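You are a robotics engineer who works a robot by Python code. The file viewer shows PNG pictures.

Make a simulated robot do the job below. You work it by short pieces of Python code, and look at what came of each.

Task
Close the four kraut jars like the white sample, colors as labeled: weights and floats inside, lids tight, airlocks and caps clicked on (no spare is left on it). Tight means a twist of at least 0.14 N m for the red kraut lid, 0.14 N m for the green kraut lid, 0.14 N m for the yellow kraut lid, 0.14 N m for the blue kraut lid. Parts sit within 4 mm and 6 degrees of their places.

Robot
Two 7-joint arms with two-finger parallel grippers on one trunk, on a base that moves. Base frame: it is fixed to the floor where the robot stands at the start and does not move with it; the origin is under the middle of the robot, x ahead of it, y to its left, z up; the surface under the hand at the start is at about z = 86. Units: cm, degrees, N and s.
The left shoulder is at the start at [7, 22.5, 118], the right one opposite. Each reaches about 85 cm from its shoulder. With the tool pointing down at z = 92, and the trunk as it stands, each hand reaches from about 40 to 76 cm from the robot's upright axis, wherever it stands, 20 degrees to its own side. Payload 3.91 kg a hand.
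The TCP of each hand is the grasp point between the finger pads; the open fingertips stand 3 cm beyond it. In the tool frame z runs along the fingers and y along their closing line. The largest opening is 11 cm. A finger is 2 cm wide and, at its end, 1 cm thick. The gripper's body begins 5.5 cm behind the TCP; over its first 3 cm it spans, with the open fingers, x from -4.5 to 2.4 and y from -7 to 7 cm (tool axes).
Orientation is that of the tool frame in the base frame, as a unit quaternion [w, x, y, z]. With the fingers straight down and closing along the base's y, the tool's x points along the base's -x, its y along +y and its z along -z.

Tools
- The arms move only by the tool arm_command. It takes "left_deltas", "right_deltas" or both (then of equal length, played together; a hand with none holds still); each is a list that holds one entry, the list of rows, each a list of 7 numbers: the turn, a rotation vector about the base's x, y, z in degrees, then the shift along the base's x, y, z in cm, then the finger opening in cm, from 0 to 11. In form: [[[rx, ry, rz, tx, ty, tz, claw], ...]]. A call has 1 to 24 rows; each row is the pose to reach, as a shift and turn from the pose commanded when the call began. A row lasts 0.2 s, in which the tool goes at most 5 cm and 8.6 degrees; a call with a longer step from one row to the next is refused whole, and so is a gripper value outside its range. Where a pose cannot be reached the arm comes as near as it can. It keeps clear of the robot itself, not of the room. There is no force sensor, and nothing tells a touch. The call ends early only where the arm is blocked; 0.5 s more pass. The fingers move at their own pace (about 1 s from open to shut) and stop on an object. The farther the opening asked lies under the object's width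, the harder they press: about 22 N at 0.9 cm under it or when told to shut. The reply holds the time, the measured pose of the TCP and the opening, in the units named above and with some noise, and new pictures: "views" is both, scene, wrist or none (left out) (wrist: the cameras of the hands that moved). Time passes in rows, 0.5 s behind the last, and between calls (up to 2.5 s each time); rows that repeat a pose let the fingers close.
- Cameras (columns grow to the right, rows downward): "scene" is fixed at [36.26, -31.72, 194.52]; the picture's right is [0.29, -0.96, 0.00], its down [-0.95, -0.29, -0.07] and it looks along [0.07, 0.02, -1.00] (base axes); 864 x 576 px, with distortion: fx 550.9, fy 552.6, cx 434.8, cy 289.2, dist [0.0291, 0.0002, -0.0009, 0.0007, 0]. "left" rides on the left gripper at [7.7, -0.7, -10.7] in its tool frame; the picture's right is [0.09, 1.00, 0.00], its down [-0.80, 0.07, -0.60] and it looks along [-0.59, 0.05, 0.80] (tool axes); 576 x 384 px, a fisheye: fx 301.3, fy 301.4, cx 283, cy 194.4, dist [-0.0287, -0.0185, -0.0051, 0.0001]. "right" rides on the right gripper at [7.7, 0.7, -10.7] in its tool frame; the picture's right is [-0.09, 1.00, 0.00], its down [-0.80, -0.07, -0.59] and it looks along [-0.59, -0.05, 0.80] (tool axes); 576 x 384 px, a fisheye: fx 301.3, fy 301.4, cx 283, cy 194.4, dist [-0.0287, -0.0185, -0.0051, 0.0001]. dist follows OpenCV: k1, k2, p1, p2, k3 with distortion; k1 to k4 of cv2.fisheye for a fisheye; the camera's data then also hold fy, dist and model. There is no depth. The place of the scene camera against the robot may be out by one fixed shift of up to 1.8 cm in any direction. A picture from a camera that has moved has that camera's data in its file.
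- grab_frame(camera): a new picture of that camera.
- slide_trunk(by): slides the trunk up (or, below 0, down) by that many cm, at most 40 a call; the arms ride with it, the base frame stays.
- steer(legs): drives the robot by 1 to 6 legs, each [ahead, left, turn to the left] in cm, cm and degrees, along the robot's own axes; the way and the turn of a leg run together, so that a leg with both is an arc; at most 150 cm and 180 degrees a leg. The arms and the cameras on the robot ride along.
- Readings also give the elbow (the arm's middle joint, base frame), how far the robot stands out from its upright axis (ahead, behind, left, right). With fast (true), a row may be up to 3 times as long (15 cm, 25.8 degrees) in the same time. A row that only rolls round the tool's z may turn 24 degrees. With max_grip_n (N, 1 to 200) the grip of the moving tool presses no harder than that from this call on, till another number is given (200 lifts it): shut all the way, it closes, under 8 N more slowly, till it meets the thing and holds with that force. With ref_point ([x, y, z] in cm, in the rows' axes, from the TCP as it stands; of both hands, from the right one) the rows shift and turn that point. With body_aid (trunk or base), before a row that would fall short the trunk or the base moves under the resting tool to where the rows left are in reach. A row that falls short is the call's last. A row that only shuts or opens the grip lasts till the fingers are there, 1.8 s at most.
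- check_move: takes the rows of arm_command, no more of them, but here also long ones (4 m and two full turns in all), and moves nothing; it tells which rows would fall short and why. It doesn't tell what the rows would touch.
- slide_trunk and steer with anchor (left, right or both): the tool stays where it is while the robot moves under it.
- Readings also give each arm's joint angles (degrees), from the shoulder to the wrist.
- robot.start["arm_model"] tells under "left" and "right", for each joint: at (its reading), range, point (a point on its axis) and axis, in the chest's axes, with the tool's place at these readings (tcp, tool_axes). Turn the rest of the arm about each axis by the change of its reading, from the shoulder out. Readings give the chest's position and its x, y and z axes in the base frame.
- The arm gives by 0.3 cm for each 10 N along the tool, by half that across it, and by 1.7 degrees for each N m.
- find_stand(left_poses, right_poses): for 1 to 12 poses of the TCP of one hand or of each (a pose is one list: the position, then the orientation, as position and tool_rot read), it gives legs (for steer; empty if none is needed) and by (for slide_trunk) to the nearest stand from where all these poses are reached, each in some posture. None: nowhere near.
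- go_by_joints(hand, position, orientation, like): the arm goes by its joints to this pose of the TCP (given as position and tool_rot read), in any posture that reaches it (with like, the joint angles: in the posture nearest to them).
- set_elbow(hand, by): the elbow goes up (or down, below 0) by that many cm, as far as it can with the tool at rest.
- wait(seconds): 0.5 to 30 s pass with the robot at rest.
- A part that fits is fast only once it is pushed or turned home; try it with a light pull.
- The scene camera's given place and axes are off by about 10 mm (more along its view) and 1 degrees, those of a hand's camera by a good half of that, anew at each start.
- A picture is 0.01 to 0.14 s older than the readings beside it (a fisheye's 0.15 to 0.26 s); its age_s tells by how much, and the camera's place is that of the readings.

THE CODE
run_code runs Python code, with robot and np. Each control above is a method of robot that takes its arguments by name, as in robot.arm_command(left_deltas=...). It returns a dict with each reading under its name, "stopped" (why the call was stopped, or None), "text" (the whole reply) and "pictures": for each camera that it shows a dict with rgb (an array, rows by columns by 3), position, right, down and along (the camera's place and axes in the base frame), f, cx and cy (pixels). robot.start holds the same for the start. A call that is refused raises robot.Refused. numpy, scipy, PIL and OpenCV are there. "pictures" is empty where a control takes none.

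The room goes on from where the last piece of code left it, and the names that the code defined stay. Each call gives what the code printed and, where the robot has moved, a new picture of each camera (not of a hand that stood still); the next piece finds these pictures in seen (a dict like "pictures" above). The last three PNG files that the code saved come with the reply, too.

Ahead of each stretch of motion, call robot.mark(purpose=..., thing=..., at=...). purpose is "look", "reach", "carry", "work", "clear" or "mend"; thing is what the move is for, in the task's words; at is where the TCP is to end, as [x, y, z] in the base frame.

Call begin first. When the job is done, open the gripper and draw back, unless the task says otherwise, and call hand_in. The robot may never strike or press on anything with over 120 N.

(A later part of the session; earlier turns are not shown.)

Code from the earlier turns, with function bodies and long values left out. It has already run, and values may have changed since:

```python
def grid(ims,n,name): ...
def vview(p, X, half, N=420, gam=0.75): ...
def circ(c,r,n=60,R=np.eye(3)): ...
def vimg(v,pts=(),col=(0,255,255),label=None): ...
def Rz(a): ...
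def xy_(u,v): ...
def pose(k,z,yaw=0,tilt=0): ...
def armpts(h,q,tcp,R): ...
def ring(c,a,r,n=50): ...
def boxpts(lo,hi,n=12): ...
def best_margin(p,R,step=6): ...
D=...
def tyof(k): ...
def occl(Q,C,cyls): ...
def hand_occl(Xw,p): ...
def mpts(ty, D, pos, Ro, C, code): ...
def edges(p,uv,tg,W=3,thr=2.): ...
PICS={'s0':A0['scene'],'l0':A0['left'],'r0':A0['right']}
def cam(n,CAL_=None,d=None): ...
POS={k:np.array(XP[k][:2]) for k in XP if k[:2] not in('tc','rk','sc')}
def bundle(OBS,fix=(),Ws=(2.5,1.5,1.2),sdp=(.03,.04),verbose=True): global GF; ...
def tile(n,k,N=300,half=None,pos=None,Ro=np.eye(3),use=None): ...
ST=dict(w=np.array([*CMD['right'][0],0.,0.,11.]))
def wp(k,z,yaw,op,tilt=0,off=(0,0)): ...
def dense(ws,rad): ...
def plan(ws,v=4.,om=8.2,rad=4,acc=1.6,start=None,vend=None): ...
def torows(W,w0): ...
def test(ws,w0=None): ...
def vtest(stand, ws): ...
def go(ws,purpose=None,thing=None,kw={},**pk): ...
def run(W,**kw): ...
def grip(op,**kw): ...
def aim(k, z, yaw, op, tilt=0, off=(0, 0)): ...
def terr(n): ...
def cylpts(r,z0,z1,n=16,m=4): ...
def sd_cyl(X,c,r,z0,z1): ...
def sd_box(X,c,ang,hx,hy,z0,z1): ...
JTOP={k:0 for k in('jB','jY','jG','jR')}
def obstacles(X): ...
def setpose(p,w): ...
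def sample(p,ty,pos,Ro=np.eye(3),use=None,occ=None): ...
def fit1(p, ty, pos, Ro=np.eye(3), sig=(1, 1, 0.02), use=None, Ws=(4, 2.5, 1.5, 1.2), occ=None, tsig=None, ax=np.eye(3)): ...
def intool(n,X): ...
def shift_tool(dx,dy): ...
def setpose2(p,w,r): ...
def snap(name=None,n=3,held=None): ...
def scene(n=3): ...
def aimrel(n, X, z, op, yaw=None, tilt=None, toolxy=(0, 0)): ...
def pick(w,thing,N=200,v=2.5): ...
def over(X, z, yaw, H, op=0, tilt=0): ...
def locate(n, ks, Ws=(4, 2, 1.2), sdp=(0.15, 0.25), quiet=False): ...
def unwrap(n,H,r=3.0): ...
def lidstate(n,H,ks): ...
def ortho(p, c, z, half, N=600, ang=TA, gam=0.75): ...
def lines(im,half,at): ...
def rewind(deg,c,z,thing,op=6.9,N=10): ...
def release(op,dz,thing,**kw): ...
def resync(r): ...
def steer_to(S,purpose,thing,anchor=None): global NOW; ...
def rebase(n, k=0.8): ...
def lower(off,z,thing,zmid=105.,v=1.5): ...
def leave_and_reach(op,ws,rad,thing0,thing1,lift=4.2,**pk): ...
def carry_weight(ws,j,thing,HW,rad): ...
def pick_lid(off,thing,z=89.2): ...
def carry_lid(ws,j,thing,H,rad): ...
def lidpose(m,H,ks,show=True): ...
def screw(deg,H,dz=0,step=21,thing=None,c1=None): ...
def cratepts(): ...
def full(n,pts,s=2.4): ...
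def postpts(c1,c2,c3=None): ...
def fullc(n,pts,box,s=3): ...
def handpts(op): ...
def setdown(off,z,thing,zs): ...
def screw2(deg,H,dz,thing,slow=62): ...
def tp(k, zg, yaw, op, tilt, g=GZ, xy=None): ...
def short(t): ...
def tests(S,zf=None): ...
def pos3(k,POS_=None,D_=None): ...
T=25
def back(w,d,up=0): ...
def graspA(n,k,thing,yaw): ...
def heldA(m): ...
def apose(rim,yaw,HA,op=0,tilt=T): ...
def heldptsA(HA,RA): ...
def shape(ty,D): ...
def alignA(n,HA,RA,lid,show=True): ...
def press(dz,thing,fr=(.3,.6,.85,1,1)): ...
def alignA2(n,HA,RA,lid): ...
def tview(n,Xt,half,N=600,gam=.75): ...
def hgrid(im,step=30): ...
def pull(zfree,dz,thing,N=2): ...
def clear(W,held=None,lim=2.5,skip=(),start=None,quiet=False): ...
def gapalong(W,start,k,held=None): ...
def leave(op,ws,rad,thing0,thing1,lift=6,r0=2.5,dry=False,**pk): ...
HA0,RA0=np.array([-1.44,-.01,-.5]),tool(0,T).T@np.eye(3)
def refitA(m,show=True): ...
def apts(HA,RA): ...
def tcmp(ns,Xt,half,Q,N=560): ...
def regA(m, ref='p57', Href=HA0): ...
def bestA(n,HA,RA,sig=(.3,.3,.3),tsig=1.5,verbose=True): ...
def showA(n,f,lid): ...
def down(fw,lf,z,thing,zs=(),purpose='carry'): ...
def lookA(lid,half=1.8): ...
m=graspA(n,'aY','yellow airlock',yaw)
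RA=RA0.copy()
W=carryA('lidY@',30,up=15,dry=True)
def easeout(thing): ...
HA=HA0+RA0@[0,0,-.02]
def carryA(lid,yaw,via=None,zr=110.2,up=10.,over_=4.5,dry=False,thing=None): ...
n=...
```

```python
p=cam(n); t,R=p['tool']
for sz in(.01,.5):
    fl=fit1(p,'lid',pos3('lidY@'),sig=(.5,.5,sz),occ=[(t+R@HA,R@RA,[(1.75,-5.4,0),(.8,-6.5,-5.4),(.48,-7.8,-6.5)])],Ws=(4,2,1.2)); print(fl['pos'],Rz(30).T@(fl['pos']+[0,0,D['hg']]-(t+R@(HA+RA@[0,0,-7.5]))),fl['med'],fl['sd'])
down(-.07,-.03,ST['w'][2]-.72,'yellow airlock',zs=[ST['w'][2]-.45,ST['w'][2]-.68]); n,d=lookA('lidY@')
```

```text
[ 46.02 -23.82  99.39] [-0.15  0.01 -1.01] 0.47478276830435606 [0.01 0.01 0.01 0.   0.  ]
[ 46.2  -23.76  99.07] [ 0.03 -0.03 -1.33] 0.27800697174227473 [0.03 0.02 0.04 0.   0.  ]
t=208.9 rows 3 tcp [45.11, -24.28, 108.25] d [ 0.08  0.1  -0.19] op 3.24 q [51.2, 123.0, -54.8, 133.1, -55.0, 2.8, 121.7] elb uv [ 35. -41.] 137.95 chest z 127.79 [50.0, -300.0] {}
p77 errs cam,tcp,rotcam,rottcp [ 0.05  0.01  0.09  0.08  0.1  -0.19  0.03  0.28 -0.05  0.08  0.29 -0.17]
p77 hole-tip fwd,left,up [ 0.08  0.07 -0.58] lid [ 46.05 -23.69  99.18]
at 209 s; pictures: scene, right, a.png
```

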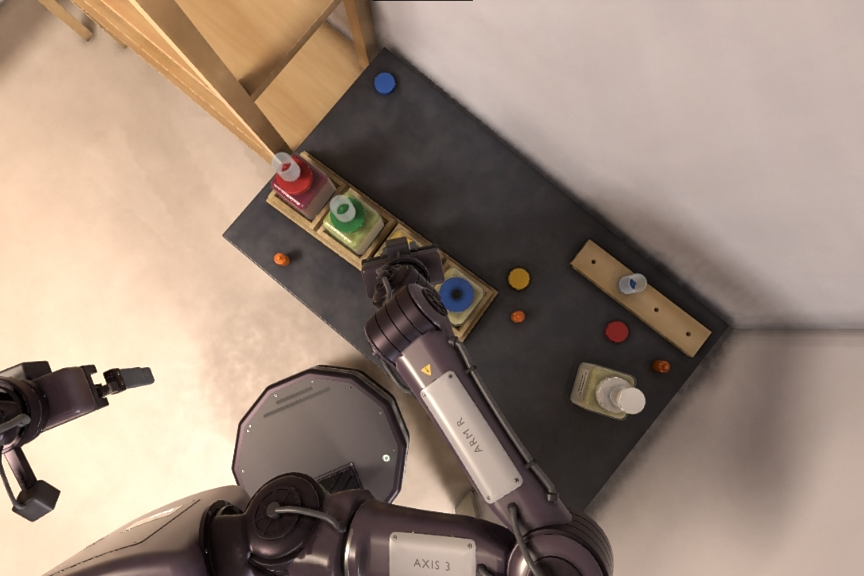

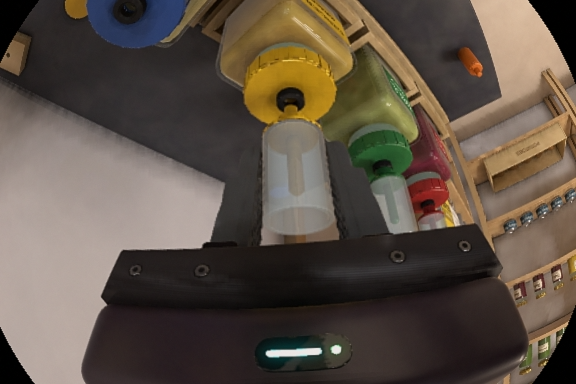

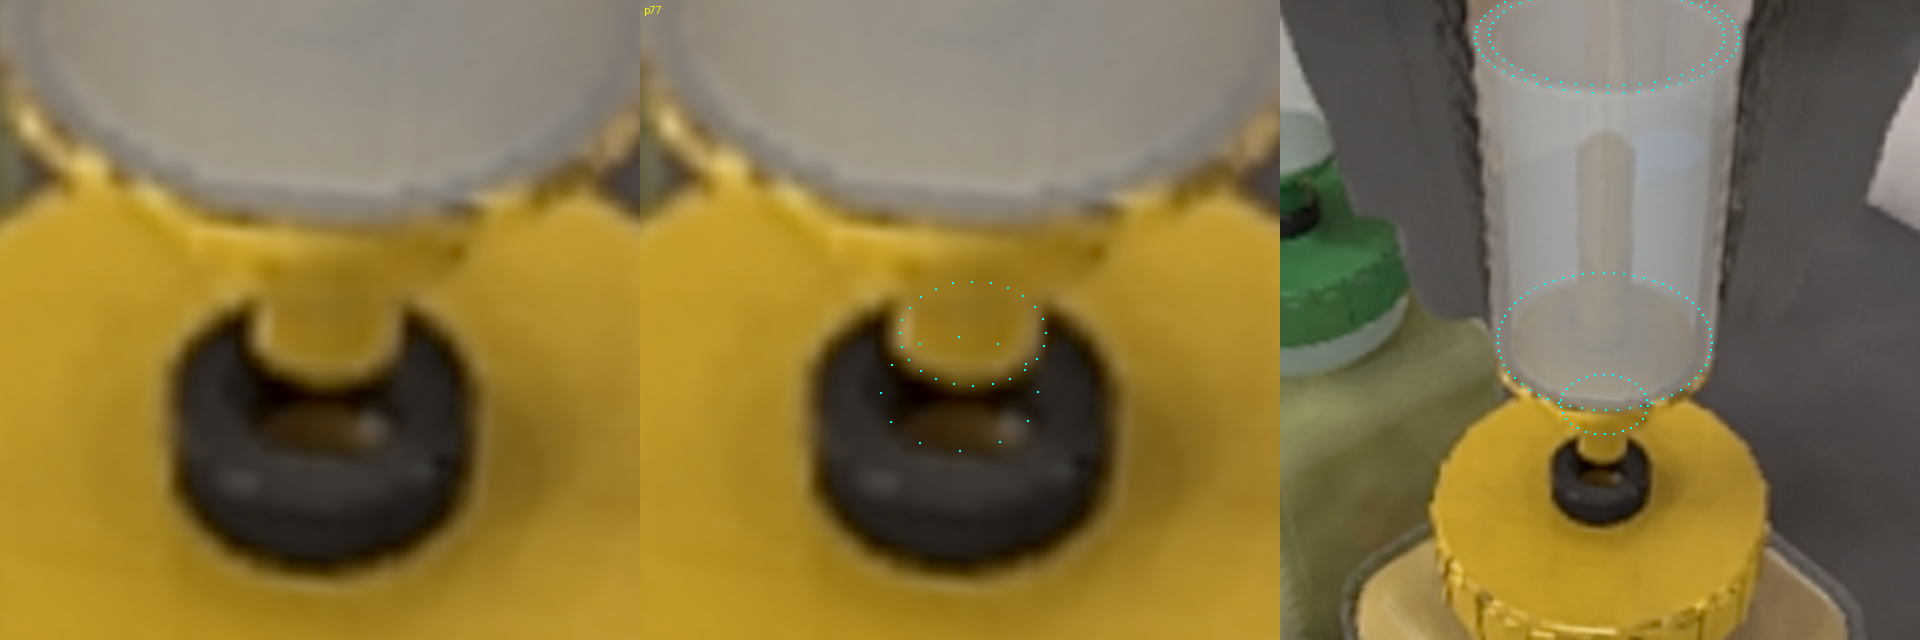

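```python
z0=ST['w'][2]; down(0,.05,z0-1.1,'yellow airlock',zs=[z0-.25,z0-.55,z0-.9]); n,d=lookA('lidY@')
```

```text
t=209.9 rows 4 tcp [45.1, -24.44, 107.71] d [ 0.09 -0.1   0.37] op 3.24 q [51.1, 123.0, -56.6, 133.2, -53.1, 1.3, 121.1] elb uv [ 35. -41.] 137.95 chest z 127.84 [50.0, -300.0] {}
p78 errs cam,tcp,rotcam,rottcp [ 0.13  0.21  0.52  0.09 -0.1   0.37  0.44 -0.39 -0.09  0.3  -0.52 -0.16]
p78 hole-tip fwd,left,up [-0.05  0.    0.26] lid [ 46.04 -23.75  99.32]
at 210 s; pictures: scene, right, a.png
```

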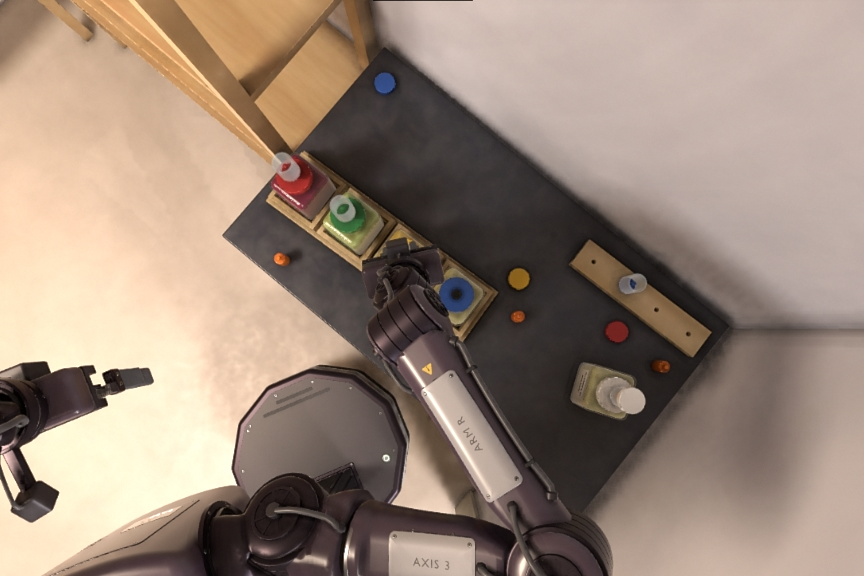

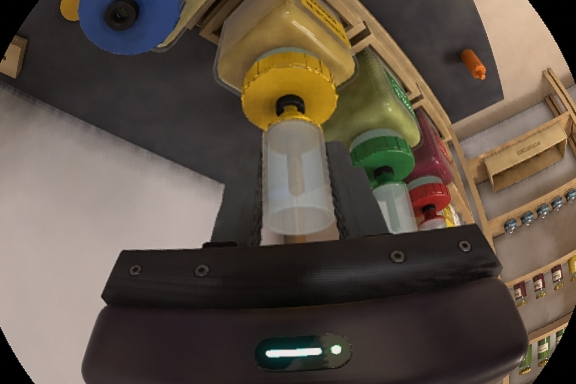

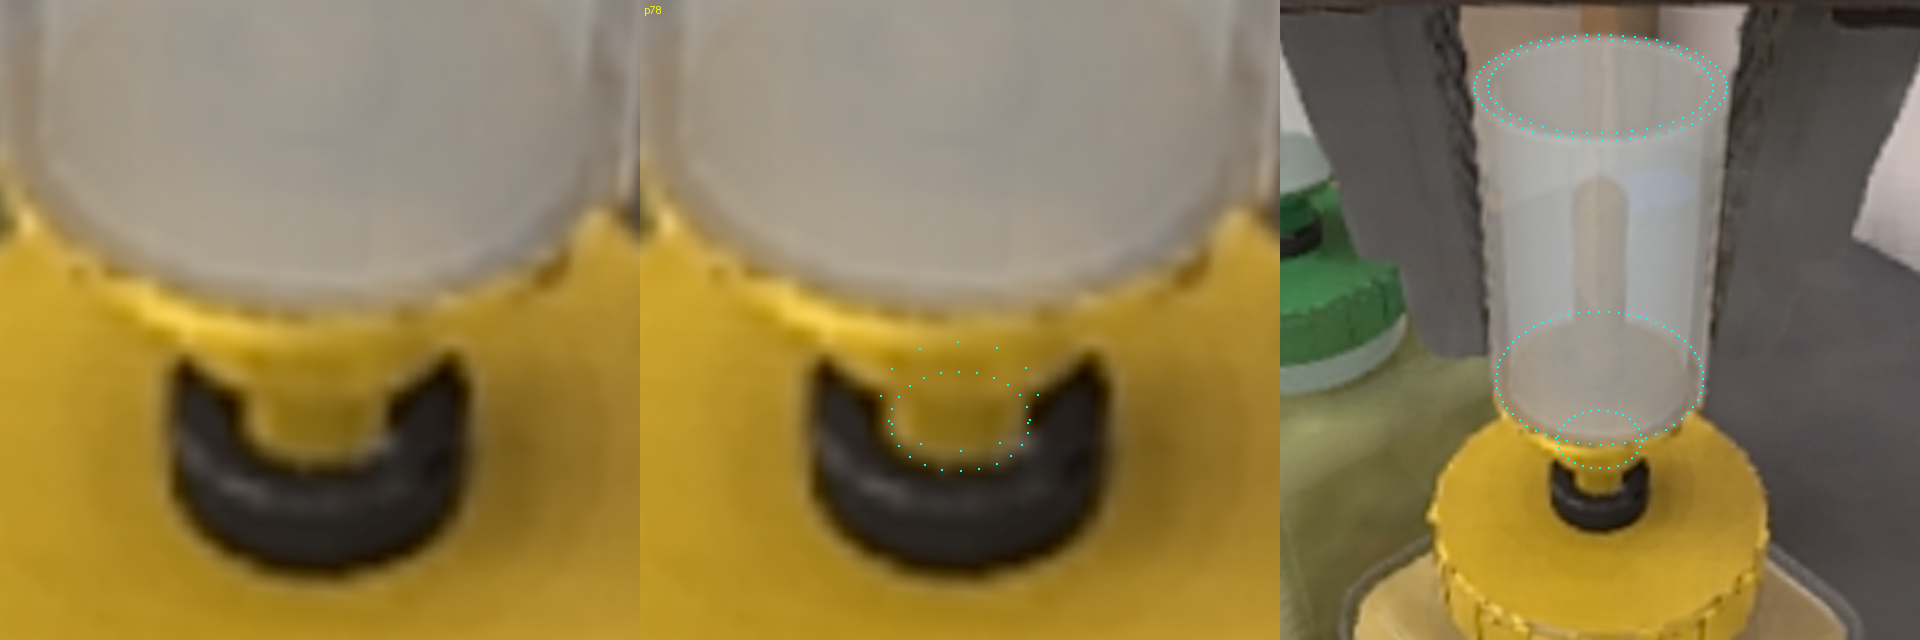

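```python
w=ST['w'].copy(); F=np.r_[(Rz(30)@[1,0,0])[:2],0,0,0,0]
def at_(fw,z): q=w+F*fw; q[2]=z; return q
W=[at_(.03,107.85),at_(.13,107.95),at_(.14,107.8),at_(.14,107.55),at_(.14,107.3)]
robot.mark(purpose='mend',thing='yellow airlock',at=[round(float(x),1) for x in W[-1][:3]]); run(W); n,d=lookA('lidY@')
```

```text
t=211.2 rows 5 tcp [45.26, -24.12, 107.66] d [0.13 0.15 0.36] op 3.24 q [50.8, 122.5, -56.2, 133.0, -53.6, 1.1, 121.3] elb uv [ 36. -41.] 137.74 chest z 127.83 [50.0, -300.0] {}
p79 errs cam,tcp,rotcam,rottcp [ 0.25  0.03  0.53  0.13  0.15  0.36  0.14 -0.25 -0.2   0.18 -0.18 -0.06]
p79 hole-tip fwd,left,up [-0.12  0.01  0.31] lid [ 46.15 -23.69  99.33]
at 211 s; pictures: scene, a.png
```

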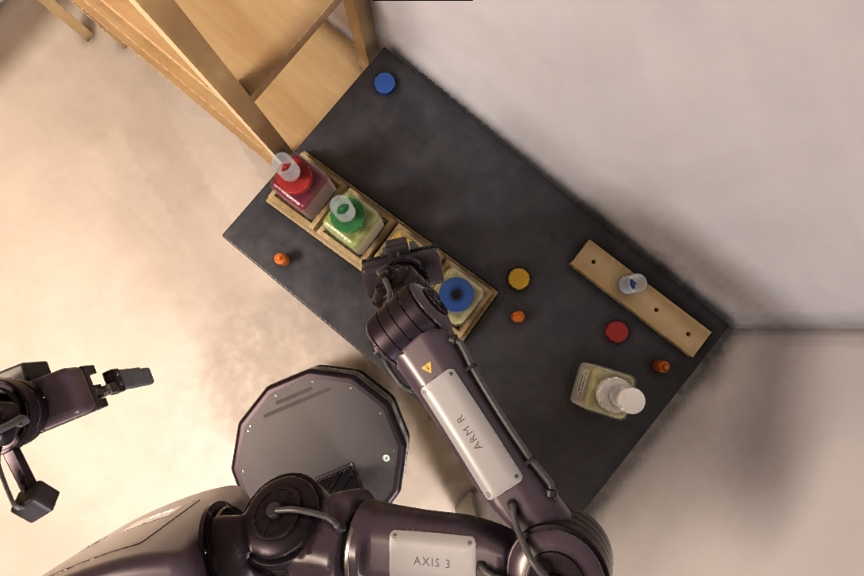

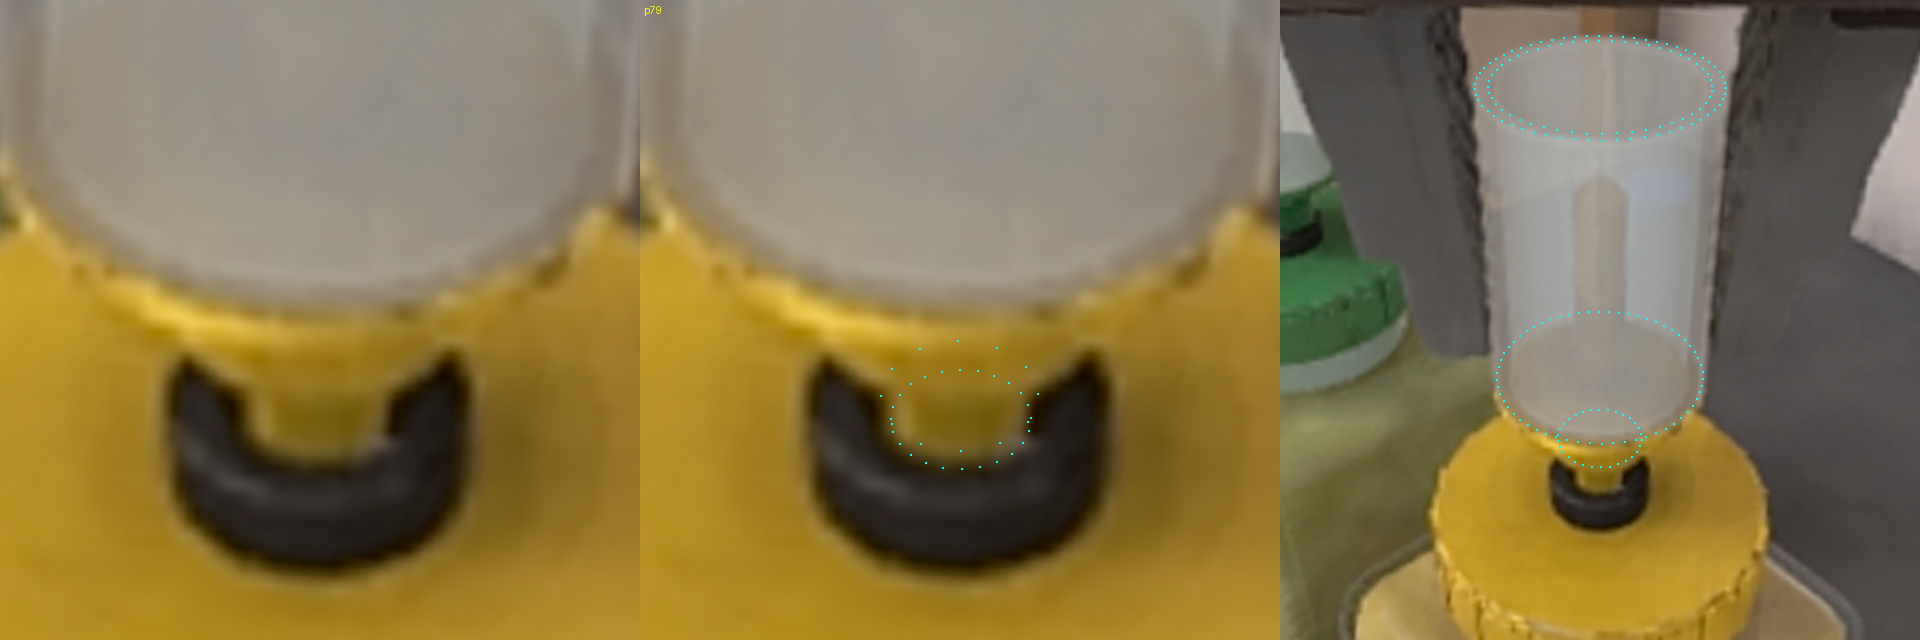

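```python
Xt=HA+RA@[0,0,-7.2]; Q=np.vstack([circ([0,0,-7.5],.41,16),circ([0,0,-6.5],.72,16)])@RA.T+HA
grid(tcmp(['p75','p77','p78','p79','p60','p61'],Xt,1.5,Q,600),3,'a.png')
for k in('p76','p77','p78','p79'):
    p=cam(k); t,R=p['tool']; PICS[k]['occ']=[(t+R@HA,R@RA,[(1.75,-5.4,0),(.8,-6.5,-5.4),(.48,-7.8,-6.5)])]
    print(k,PICS[k]['w'][:3],PICS[k]['r']['right_position']); locate(k,['lidB@','lidG@','lidR@','f4'])
    fl=fit1(cam(k),'lid',pos3('lidY@'),sig=(.5,.5,.5),Ws=(4,2,1.2),tsig=2); t,R=cam(k)['tool']; print('   lidY',fl['pos'],fl['x'][3:],'tip',t+R@(HA+RA@[0,0,-7.5]),'axis',(Rz(30).T@R@RA[:,2])[:2]*57.3); PICS[k]['d']=np.zeros(6)
```

```text
p76 [ 45.08 -24.32 109.16] [45.29, -24.28, 108.97]
p76 seen pose - cmd [0.07 0.04 0.15 0.11 0.15 0.06] sd [0.04 0.04 0.03 0.1  0.08 0.06]
   lidY [ 46.13 -23.76  99.36] [-1.08 -0.16] tip [ 46.09 -23.73 102.85] axis [ 0.07 -0.17]
p77 [ 45.03 -24.38 108.44] [45.11, -24.28, 108.25]
p77 seen pose - cmd [ 0.07 -0.02  0.18  0.07  0.1  -0.03] sd [0.04 0.04 0.02 0.09 0.08 0.06]
   lidY [ 46.11 -23.76  99.38] [-0.52 -0.51] tip [ 46.05 -23.86 102.16] axis [ 0.05 -0.1 ]
p78 [ 45.01 -24.34 107.34] [45.1, -24.44, 107.71]
p78 seen pose - cmd [ 0.12  0.02  0.46  0.26 -0.4  -0.03] sd [0.04 0.04 0.02 0.09 0.08 0.06]
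   lidY [ 46.03 -23.81  99.46] [-0.88  1.42] tip [ 46.13 -23.75 101.35] axis [-0.48 -0.02]
p79 [ 45.13 -24.27 107.3 ] [45.26, -24.12, 107.66]
p79 seen pose - cmd [ 0.05  0.02  0.45  0.08 -0.33 -0.11] sd [0.04 0.04 0.02 0.09 0.08 0.05]
   lidY [ 46.09 -23.75  99.41] [-0.3  -0.51] tip [ 46.17 -23.71 101.3 ] axis [-0.33  0.1 ]
at 211 s; pictures: a.png
```

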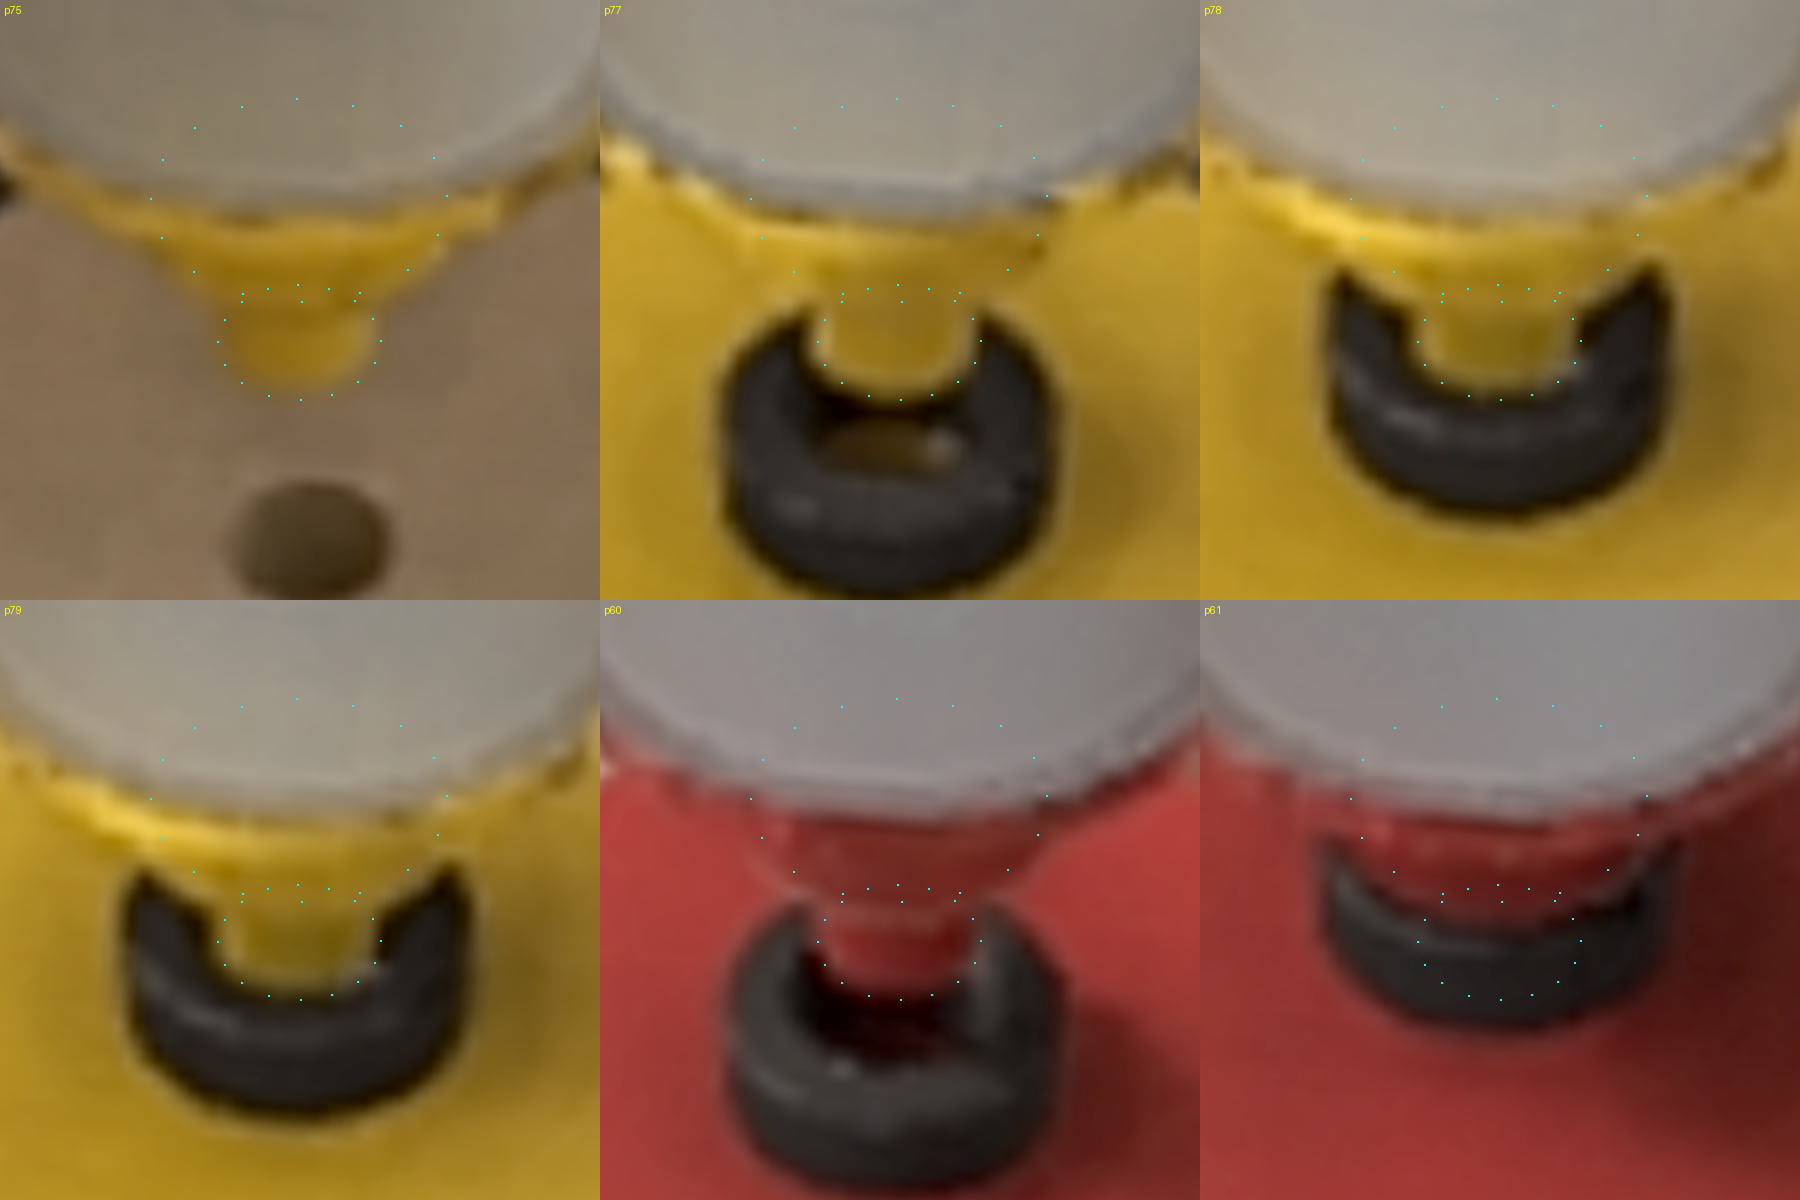

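```python
down(0,0,108.15,'yellow airlock',zs=[107.9,108.15],purpose='mend'); n,d=lookA('lidY@')
p=cam(n); t,R=p['tool']; PICS[n]['occ']=[(t+R@HA,R@RA,[(1.75,-5.4,0),(.8,-6.5,-5.4),(.48,-7.8,-6.5)])]; locate(n,['lidB@','lidG@','lidR@','f4']); t,R=cam(n)['tool']; print('tip',t+R@(HA+RA@[0,0,-7.5])); PICS[n]['d']=np.zeros(6)
grid(tcmp(['p77','p79',n],Xt,1.5,Q,600),3,'a.png')
```

```text
t=212.2 rows 3 tcp [45.08, -24.35, 107.92] d [-0.05 -0.08 -0.23] op 3.24 q [50.9, 122.7, -55.3, 133.0, -54.6, 2.3, 121.5] elb uv [ 35. -41.] 137.99 chest z 127.86 [50.0, -300.0] {}
p80 errs cam,tcp,rotcam,rottcp [ 0.04  0.06 -0.11 -0.05 -0.08 -0.23  0.07  0.35 -0.07 -0.03  0.26 -0.2 ]
p80 hole-tip fwd,left,up [ 0.1  -0.06  0.02] lid [ 46.16 -23.75  99.39]
p80 seen pose - cmd [-0.1  -0.02 -0.1  -0.02  0.23 -0.05] sd [0.04 0.04 0.02 0.09 0.08 0.06]
tip [ 45.96 -23.75 101.58]
at 212 s; pictures: scene, right, a.png
```

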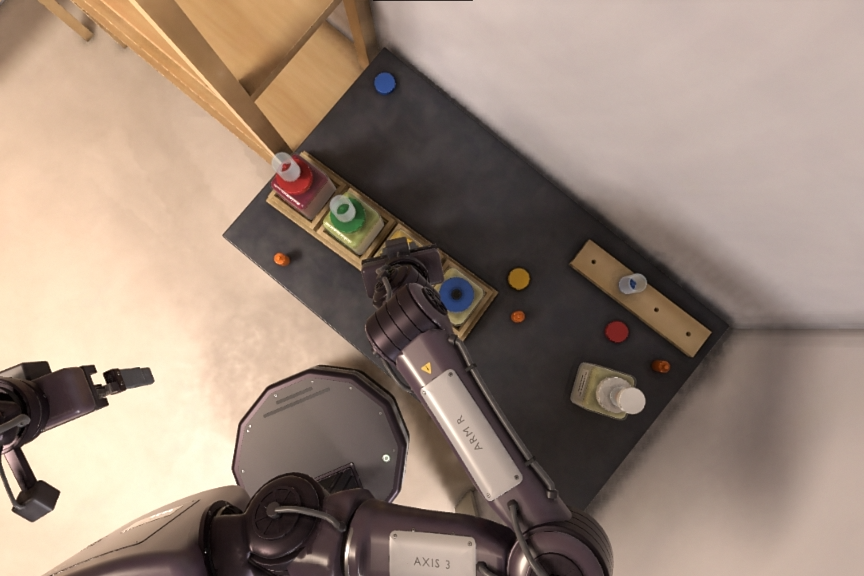

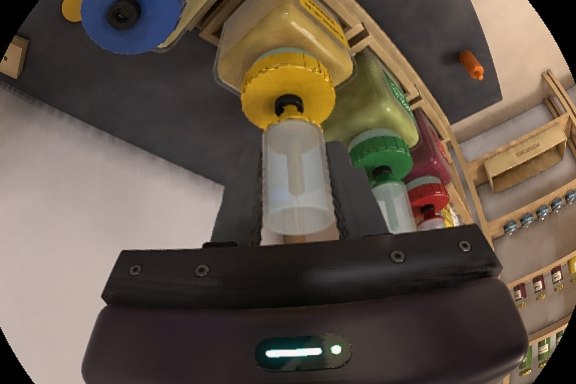

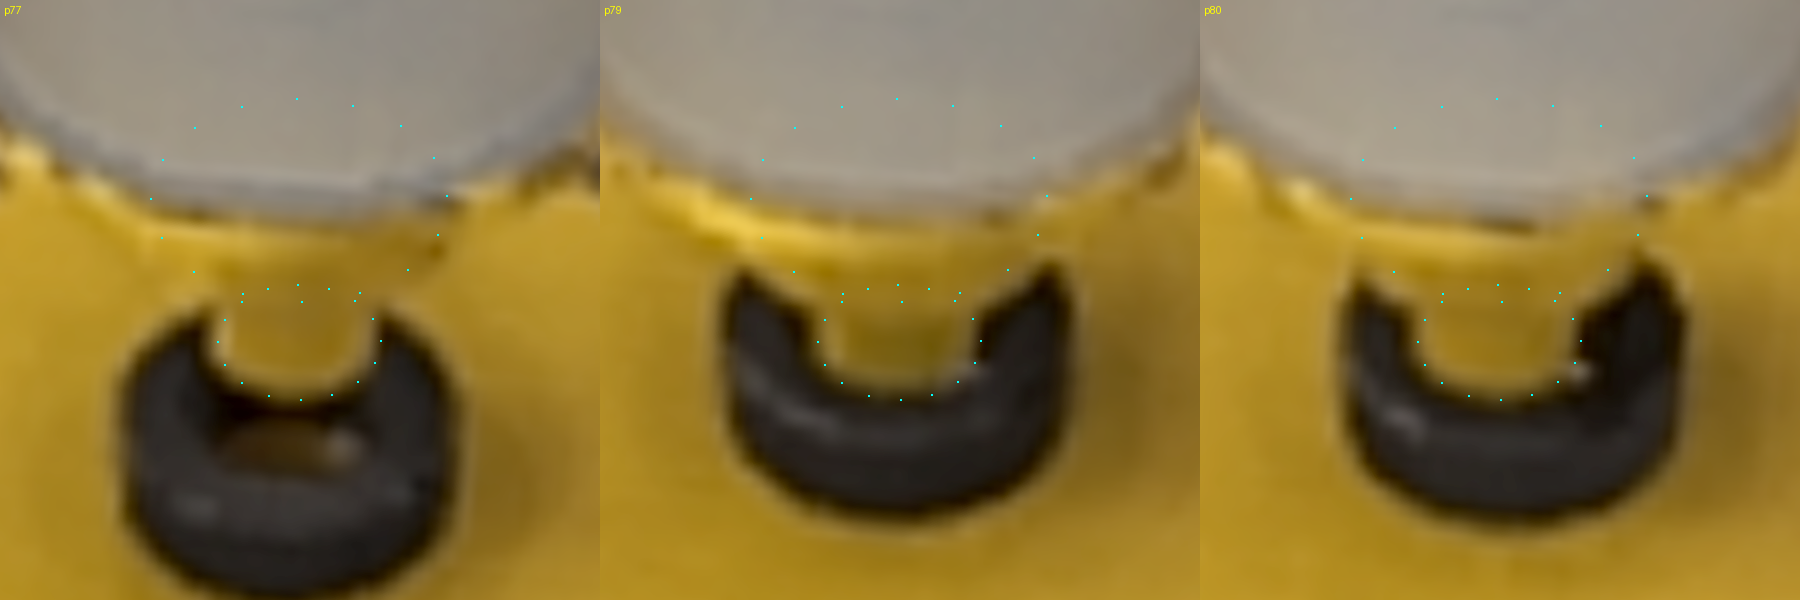

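```python
down(.04,-.03,107.3,'yellow airlock',zs=[108.0,107.75,107.5]); n,d=lookA('lidY@')
p=cam(n); t,R=p['tool']; PICS[n]['occ']=[(t+R@HA,R@RA,[(1.75,-5.4,0),(.8,-6.5,-5.4),(.48,-7.8,-6.5)])]; locate(n,['lidB@','lidG@','lidR@','f4']); t,R=cam(n)['tool']; print('tip',t+R@(HA+RA@[0,0,-7.5])); PICS[n]['d']=np.zeros(6)
grid(tcmp(['p79','p80',n],Xt,1.5,Q,600),3,'a.png')
```

```text
t=213.3 rows 4 tcp [45.34, -24.26, 107.18] d [ 0.16  0.02 -0.12] op 3.24 q [50.6, 122.3, -56.8, 132.8, -53.1, 0.9, 121.0] elb uv [ 36. -41.] 137.59 chest z 127.86 [50.0, -300.0] {}
p81 errs cam,tcp,rotcam,rottcp [ 0.14  0.06 -0.03  0.16  0.02 -0.12  0.14  0.08 -0.09  0.14  0.05 -0.16]
p81 hole-tip fwd,left,up [-0.19  0.03  0.71] lid [ 46.07 -23.76  99.31]
p81 seen pose - cmd [ 0.08  0.01  0.1   0.14 -0.01 -0.06] sd [0.04 0.04 0.02 0.09 0.08 0.06]
tip [ 46.22 -23.72 100.94]
at 213 s; pictures: scene, right, a.png
```

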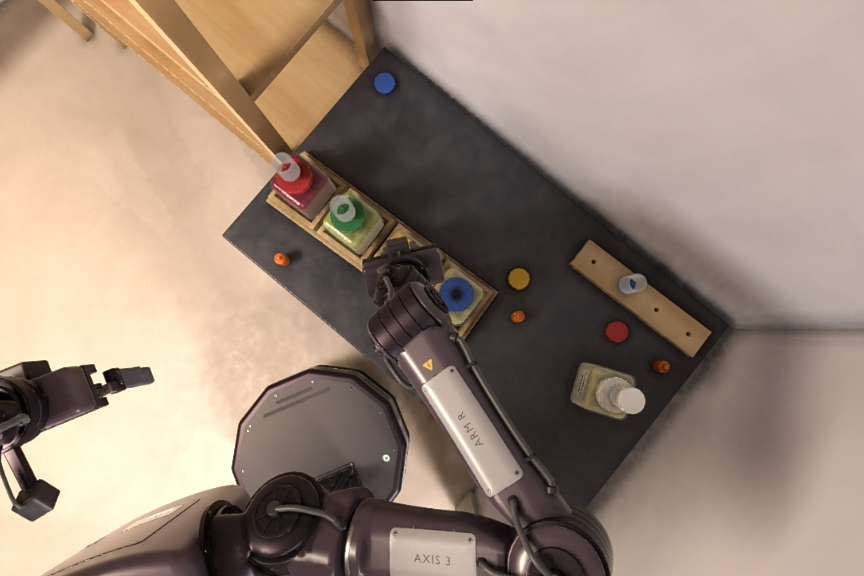

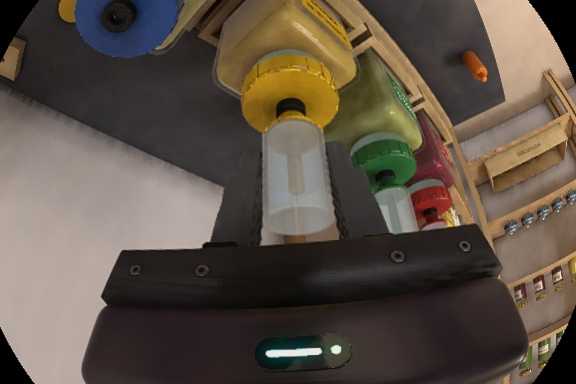

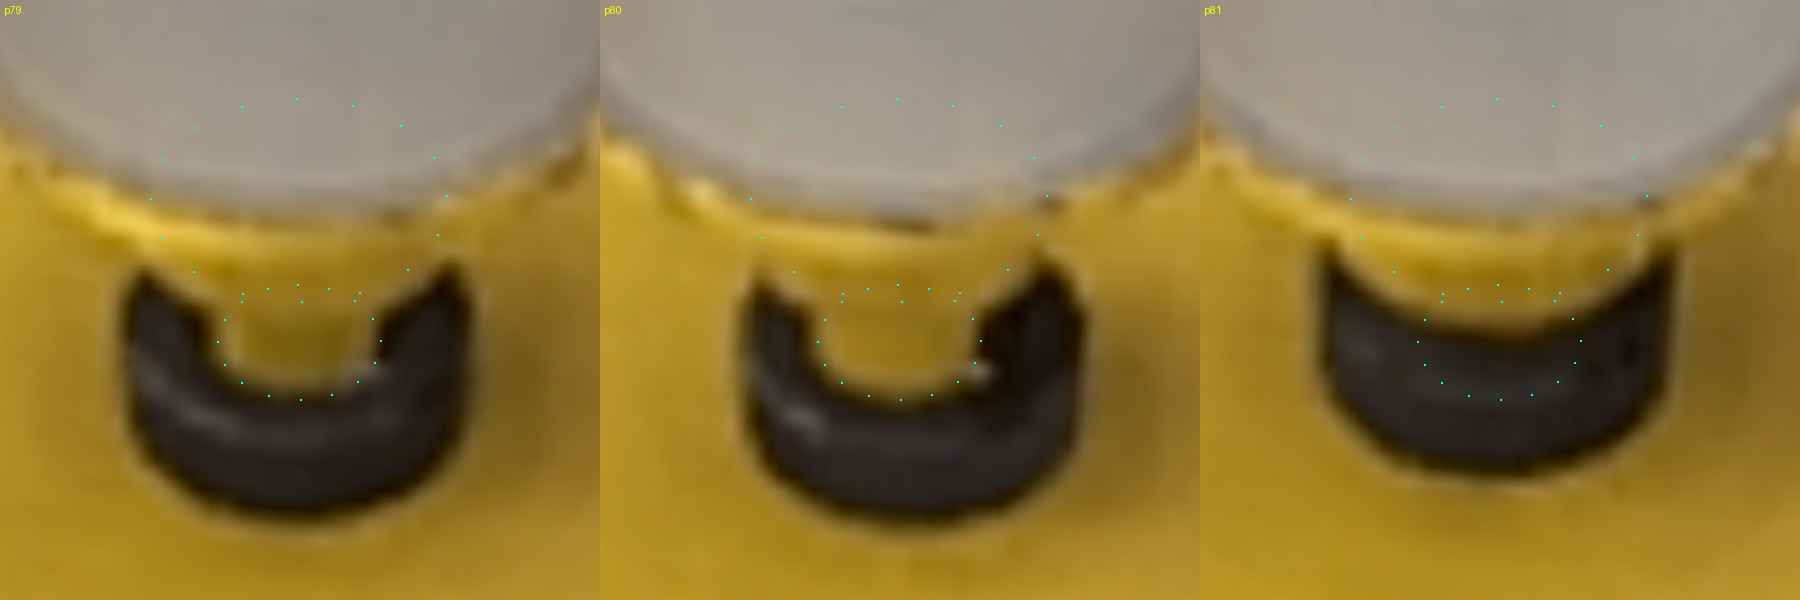

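```python
down(-.03,0,106.05,'yellow airlock',zs=[107.0,106.7,106.35,106.15,106.05],purpose='work'); n,d=lookA('lidY@')
grid(tcmp(['p81',n,'p62'],Xt,1.5,Q,600),3,'a.png')
```

```text
t=214.5 rows 6 tcp [45.39, -24.21, 106.86] d [0.24 0.08 0.81] op 3.24 q [50.3, 122.2, -57.8, 132.6, -51.8, 0.1, 120.4] elb uv [ 36. -41.] 137.86 chest z 127.71 [50.0, -300.0] {}
p82 errs cam,tcp,rotcam,rottcp [ 0.17  0.08  0.96  0.24  0.08  0.81  0.36 -0.49 -0.03  0.38 -0.5  -0.03]
p82 hole-tip fwd,left,up [-0.24  0.02  1.09] lid [ 46.1  -23.75  99.22]
at 215 s; pictures: scene, a.png
```

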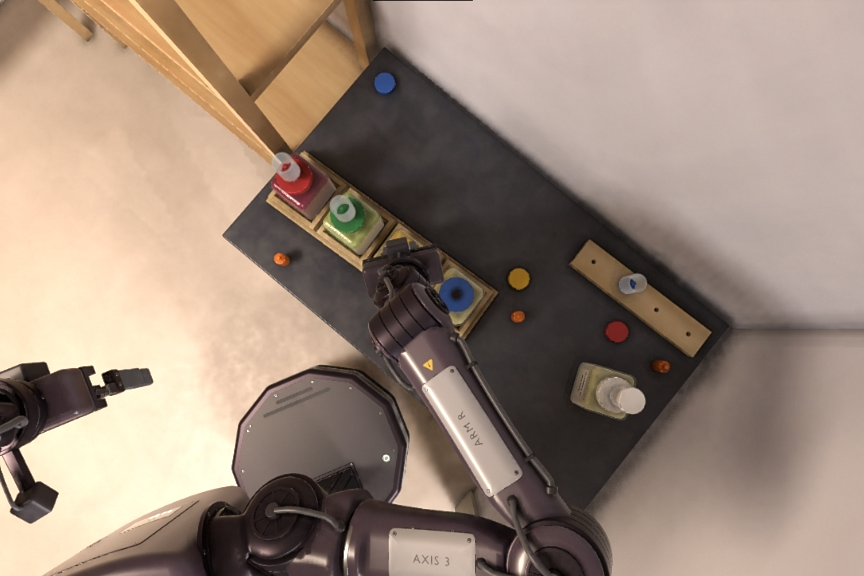

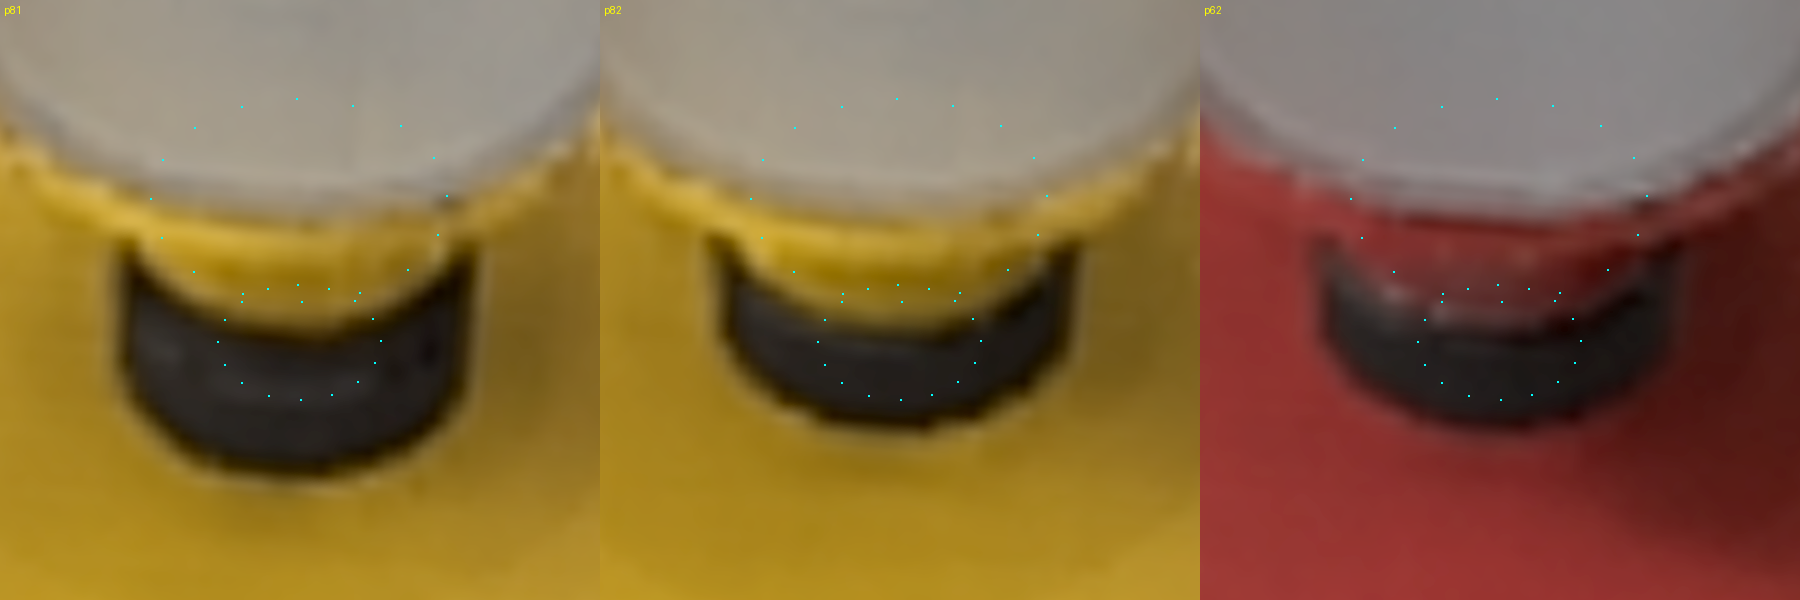

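```python
pull(106.95,.7,'yellow airlock',2)
def chk(n,nprev,lid):
    ims=[]
    for k in(nprev,n):
        p=cam(k); t,R=p['tool']; fl=fit1(p,'lid',pos3(lid),sig=(.5,.5,.15),occ=[(t+R@HA,R@RA,[(1.85,-6.,0),(.9,-7.1,-5.4)])],Ws=(4,2,1.2)); hole=fl['pos']+[0,0,D['hg']]
        ims+= [vimg(vview(p,hole+[0,0,.3],1.5,480),label=k),vimg(vview(p,hole+[0,0,3.3],5,480))]
    grid([ims[0],ims[2],ims[1],ims[3]],4,'a.png')
n0=n; n=snap(); chk(n,n0,'lidY@'); o=regA(n)
```

```text
t=215.3 rows 2 tcp [45.42, -24.21, 106.87] d [ 0.27  0.08 -0.08] op 3.24 q [50.4, 122.2, -57.4, 132.8, -52.4, 0.3, 120.7] elb uv [ 36. -41.] 137.65 chest z 127.88 [50.0, -300.0] {}
t=216.2 rows 3 tcp [45.21, -24.27, 107.46] d [ 0.06  0.02 -0.19] op 3.29 q [50.4, 122.2, -55.9, 132.7, -54.0, 1.6, 121.2] elb uv [ 36. -41.] 138.0 chest z 127.9 [50.0, -300.0] {}
p83 errs cam,tcp,rotcam,rottcp [ 0.05  0.08  0.1   0.06  0.02 -0.19 -0.12  0.46  0.02 -0.14  0.57 -0.07]
shift right, down (cm) top / bottom [[0.0, 0.36, 0.62], [0.04, 0.14, 0.65]] tcp z [(np.float64(93.15), 93.04), (np.float64(107.62), 107.46)]
at 216 s; pictures: scene, right, a.png
```

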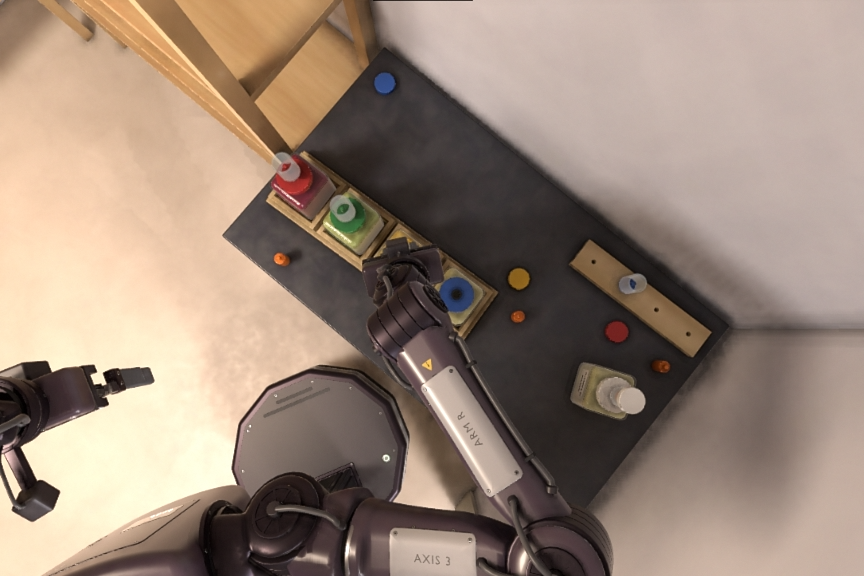

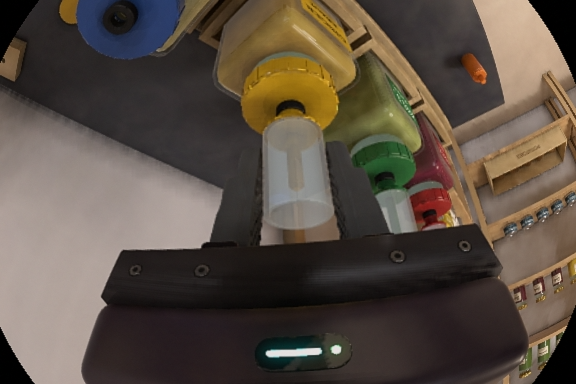

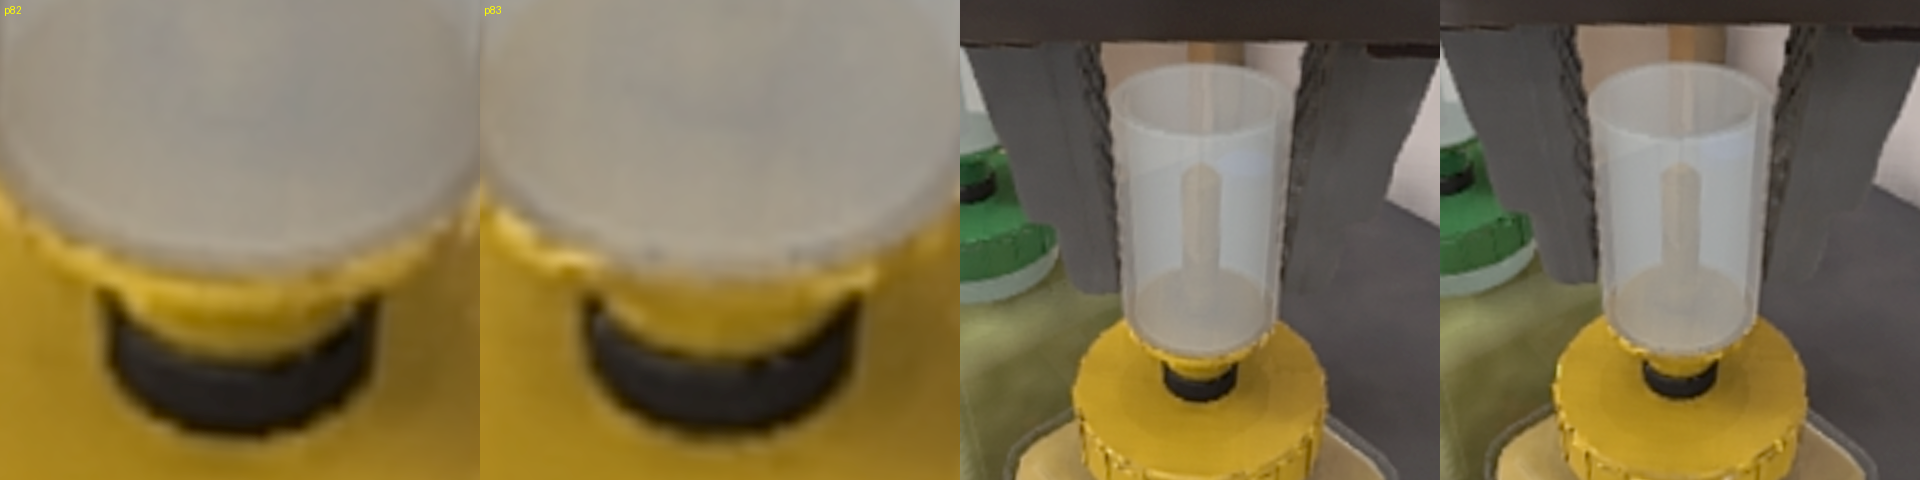

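```python
JTOP['jY']=2; POS['aY@']=POS['lidY@'].copy()
yaw=-35; g=tp('aB',91.3,yaw,4.7,T); h=g.copy(); h[2]+=5.6; h[:2]-=(Rz(yaw)@[1.2,0,0])[:2]
clear(plan([g],start=h),start=h,lim=4)
if leave(4.7,[h],[],'yellow airlock','blue airlock',lift=6.3,vend=.4):
    n=snap(); p=cam(n); f=fit1(p,'a',pos3('aB'),sig=(.5,.5,.05),Ws=(2.5,1.5,1.2)); print(f['pos'],POS['aB'],f['n'],f['med'],p['tool'][0]-ST['w'][:3])
    vimg(vview(p,f['pos']-[0,0,3.2],6,900),[f['X']]).save('a.png')
```

```text
rows 4 clearances {'finger-aB': (0.7, 4.0), 'finger-rack': (2.1, 4.0), 'finger-table': (3.9, 4.0)}
rows 17 clearances {'finger-jY': (0.5, 2.3), 'finger-aB': (1.7, 16.3)}
every row is in reach
t=216.8 rows 1 tcp [45.23, -24.28, 107.58] d [ 0.08  0.01 -0.07] op 4.7 q [50.5, 122.4, -55.8, 132.7, -54.0, 1.7, 121.2] elb uv [ 36. -41.] 138.0 chest z 127.91 [50.0, -300.0] {}
t=220.5 rows 17 tcp [53.07, -64.19, 98.58] d [-0.03  0.12 -0.13] op 4.7 q [56.1, 118.5, -92.2, 77.4, -41.9, 5.3, 133.9] elb uv [ 37. -41.] 134.51 chest z 127.84 [100.0, -360.0] {}
p84 errs cam,tcp,rotcam,rottcp [-0.06 -0.04  0.15 -0.03  0.12 -0.13  0.03  0.32 -0.17  0.23  0.21 -0.15]
[ 54.72 -65.51  94.32] [ 54.78 -65.48] 181 0.33418736801328564 [-0.04  0.03  0.01]
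at 221 s; pictures: scene, right, a.png
```

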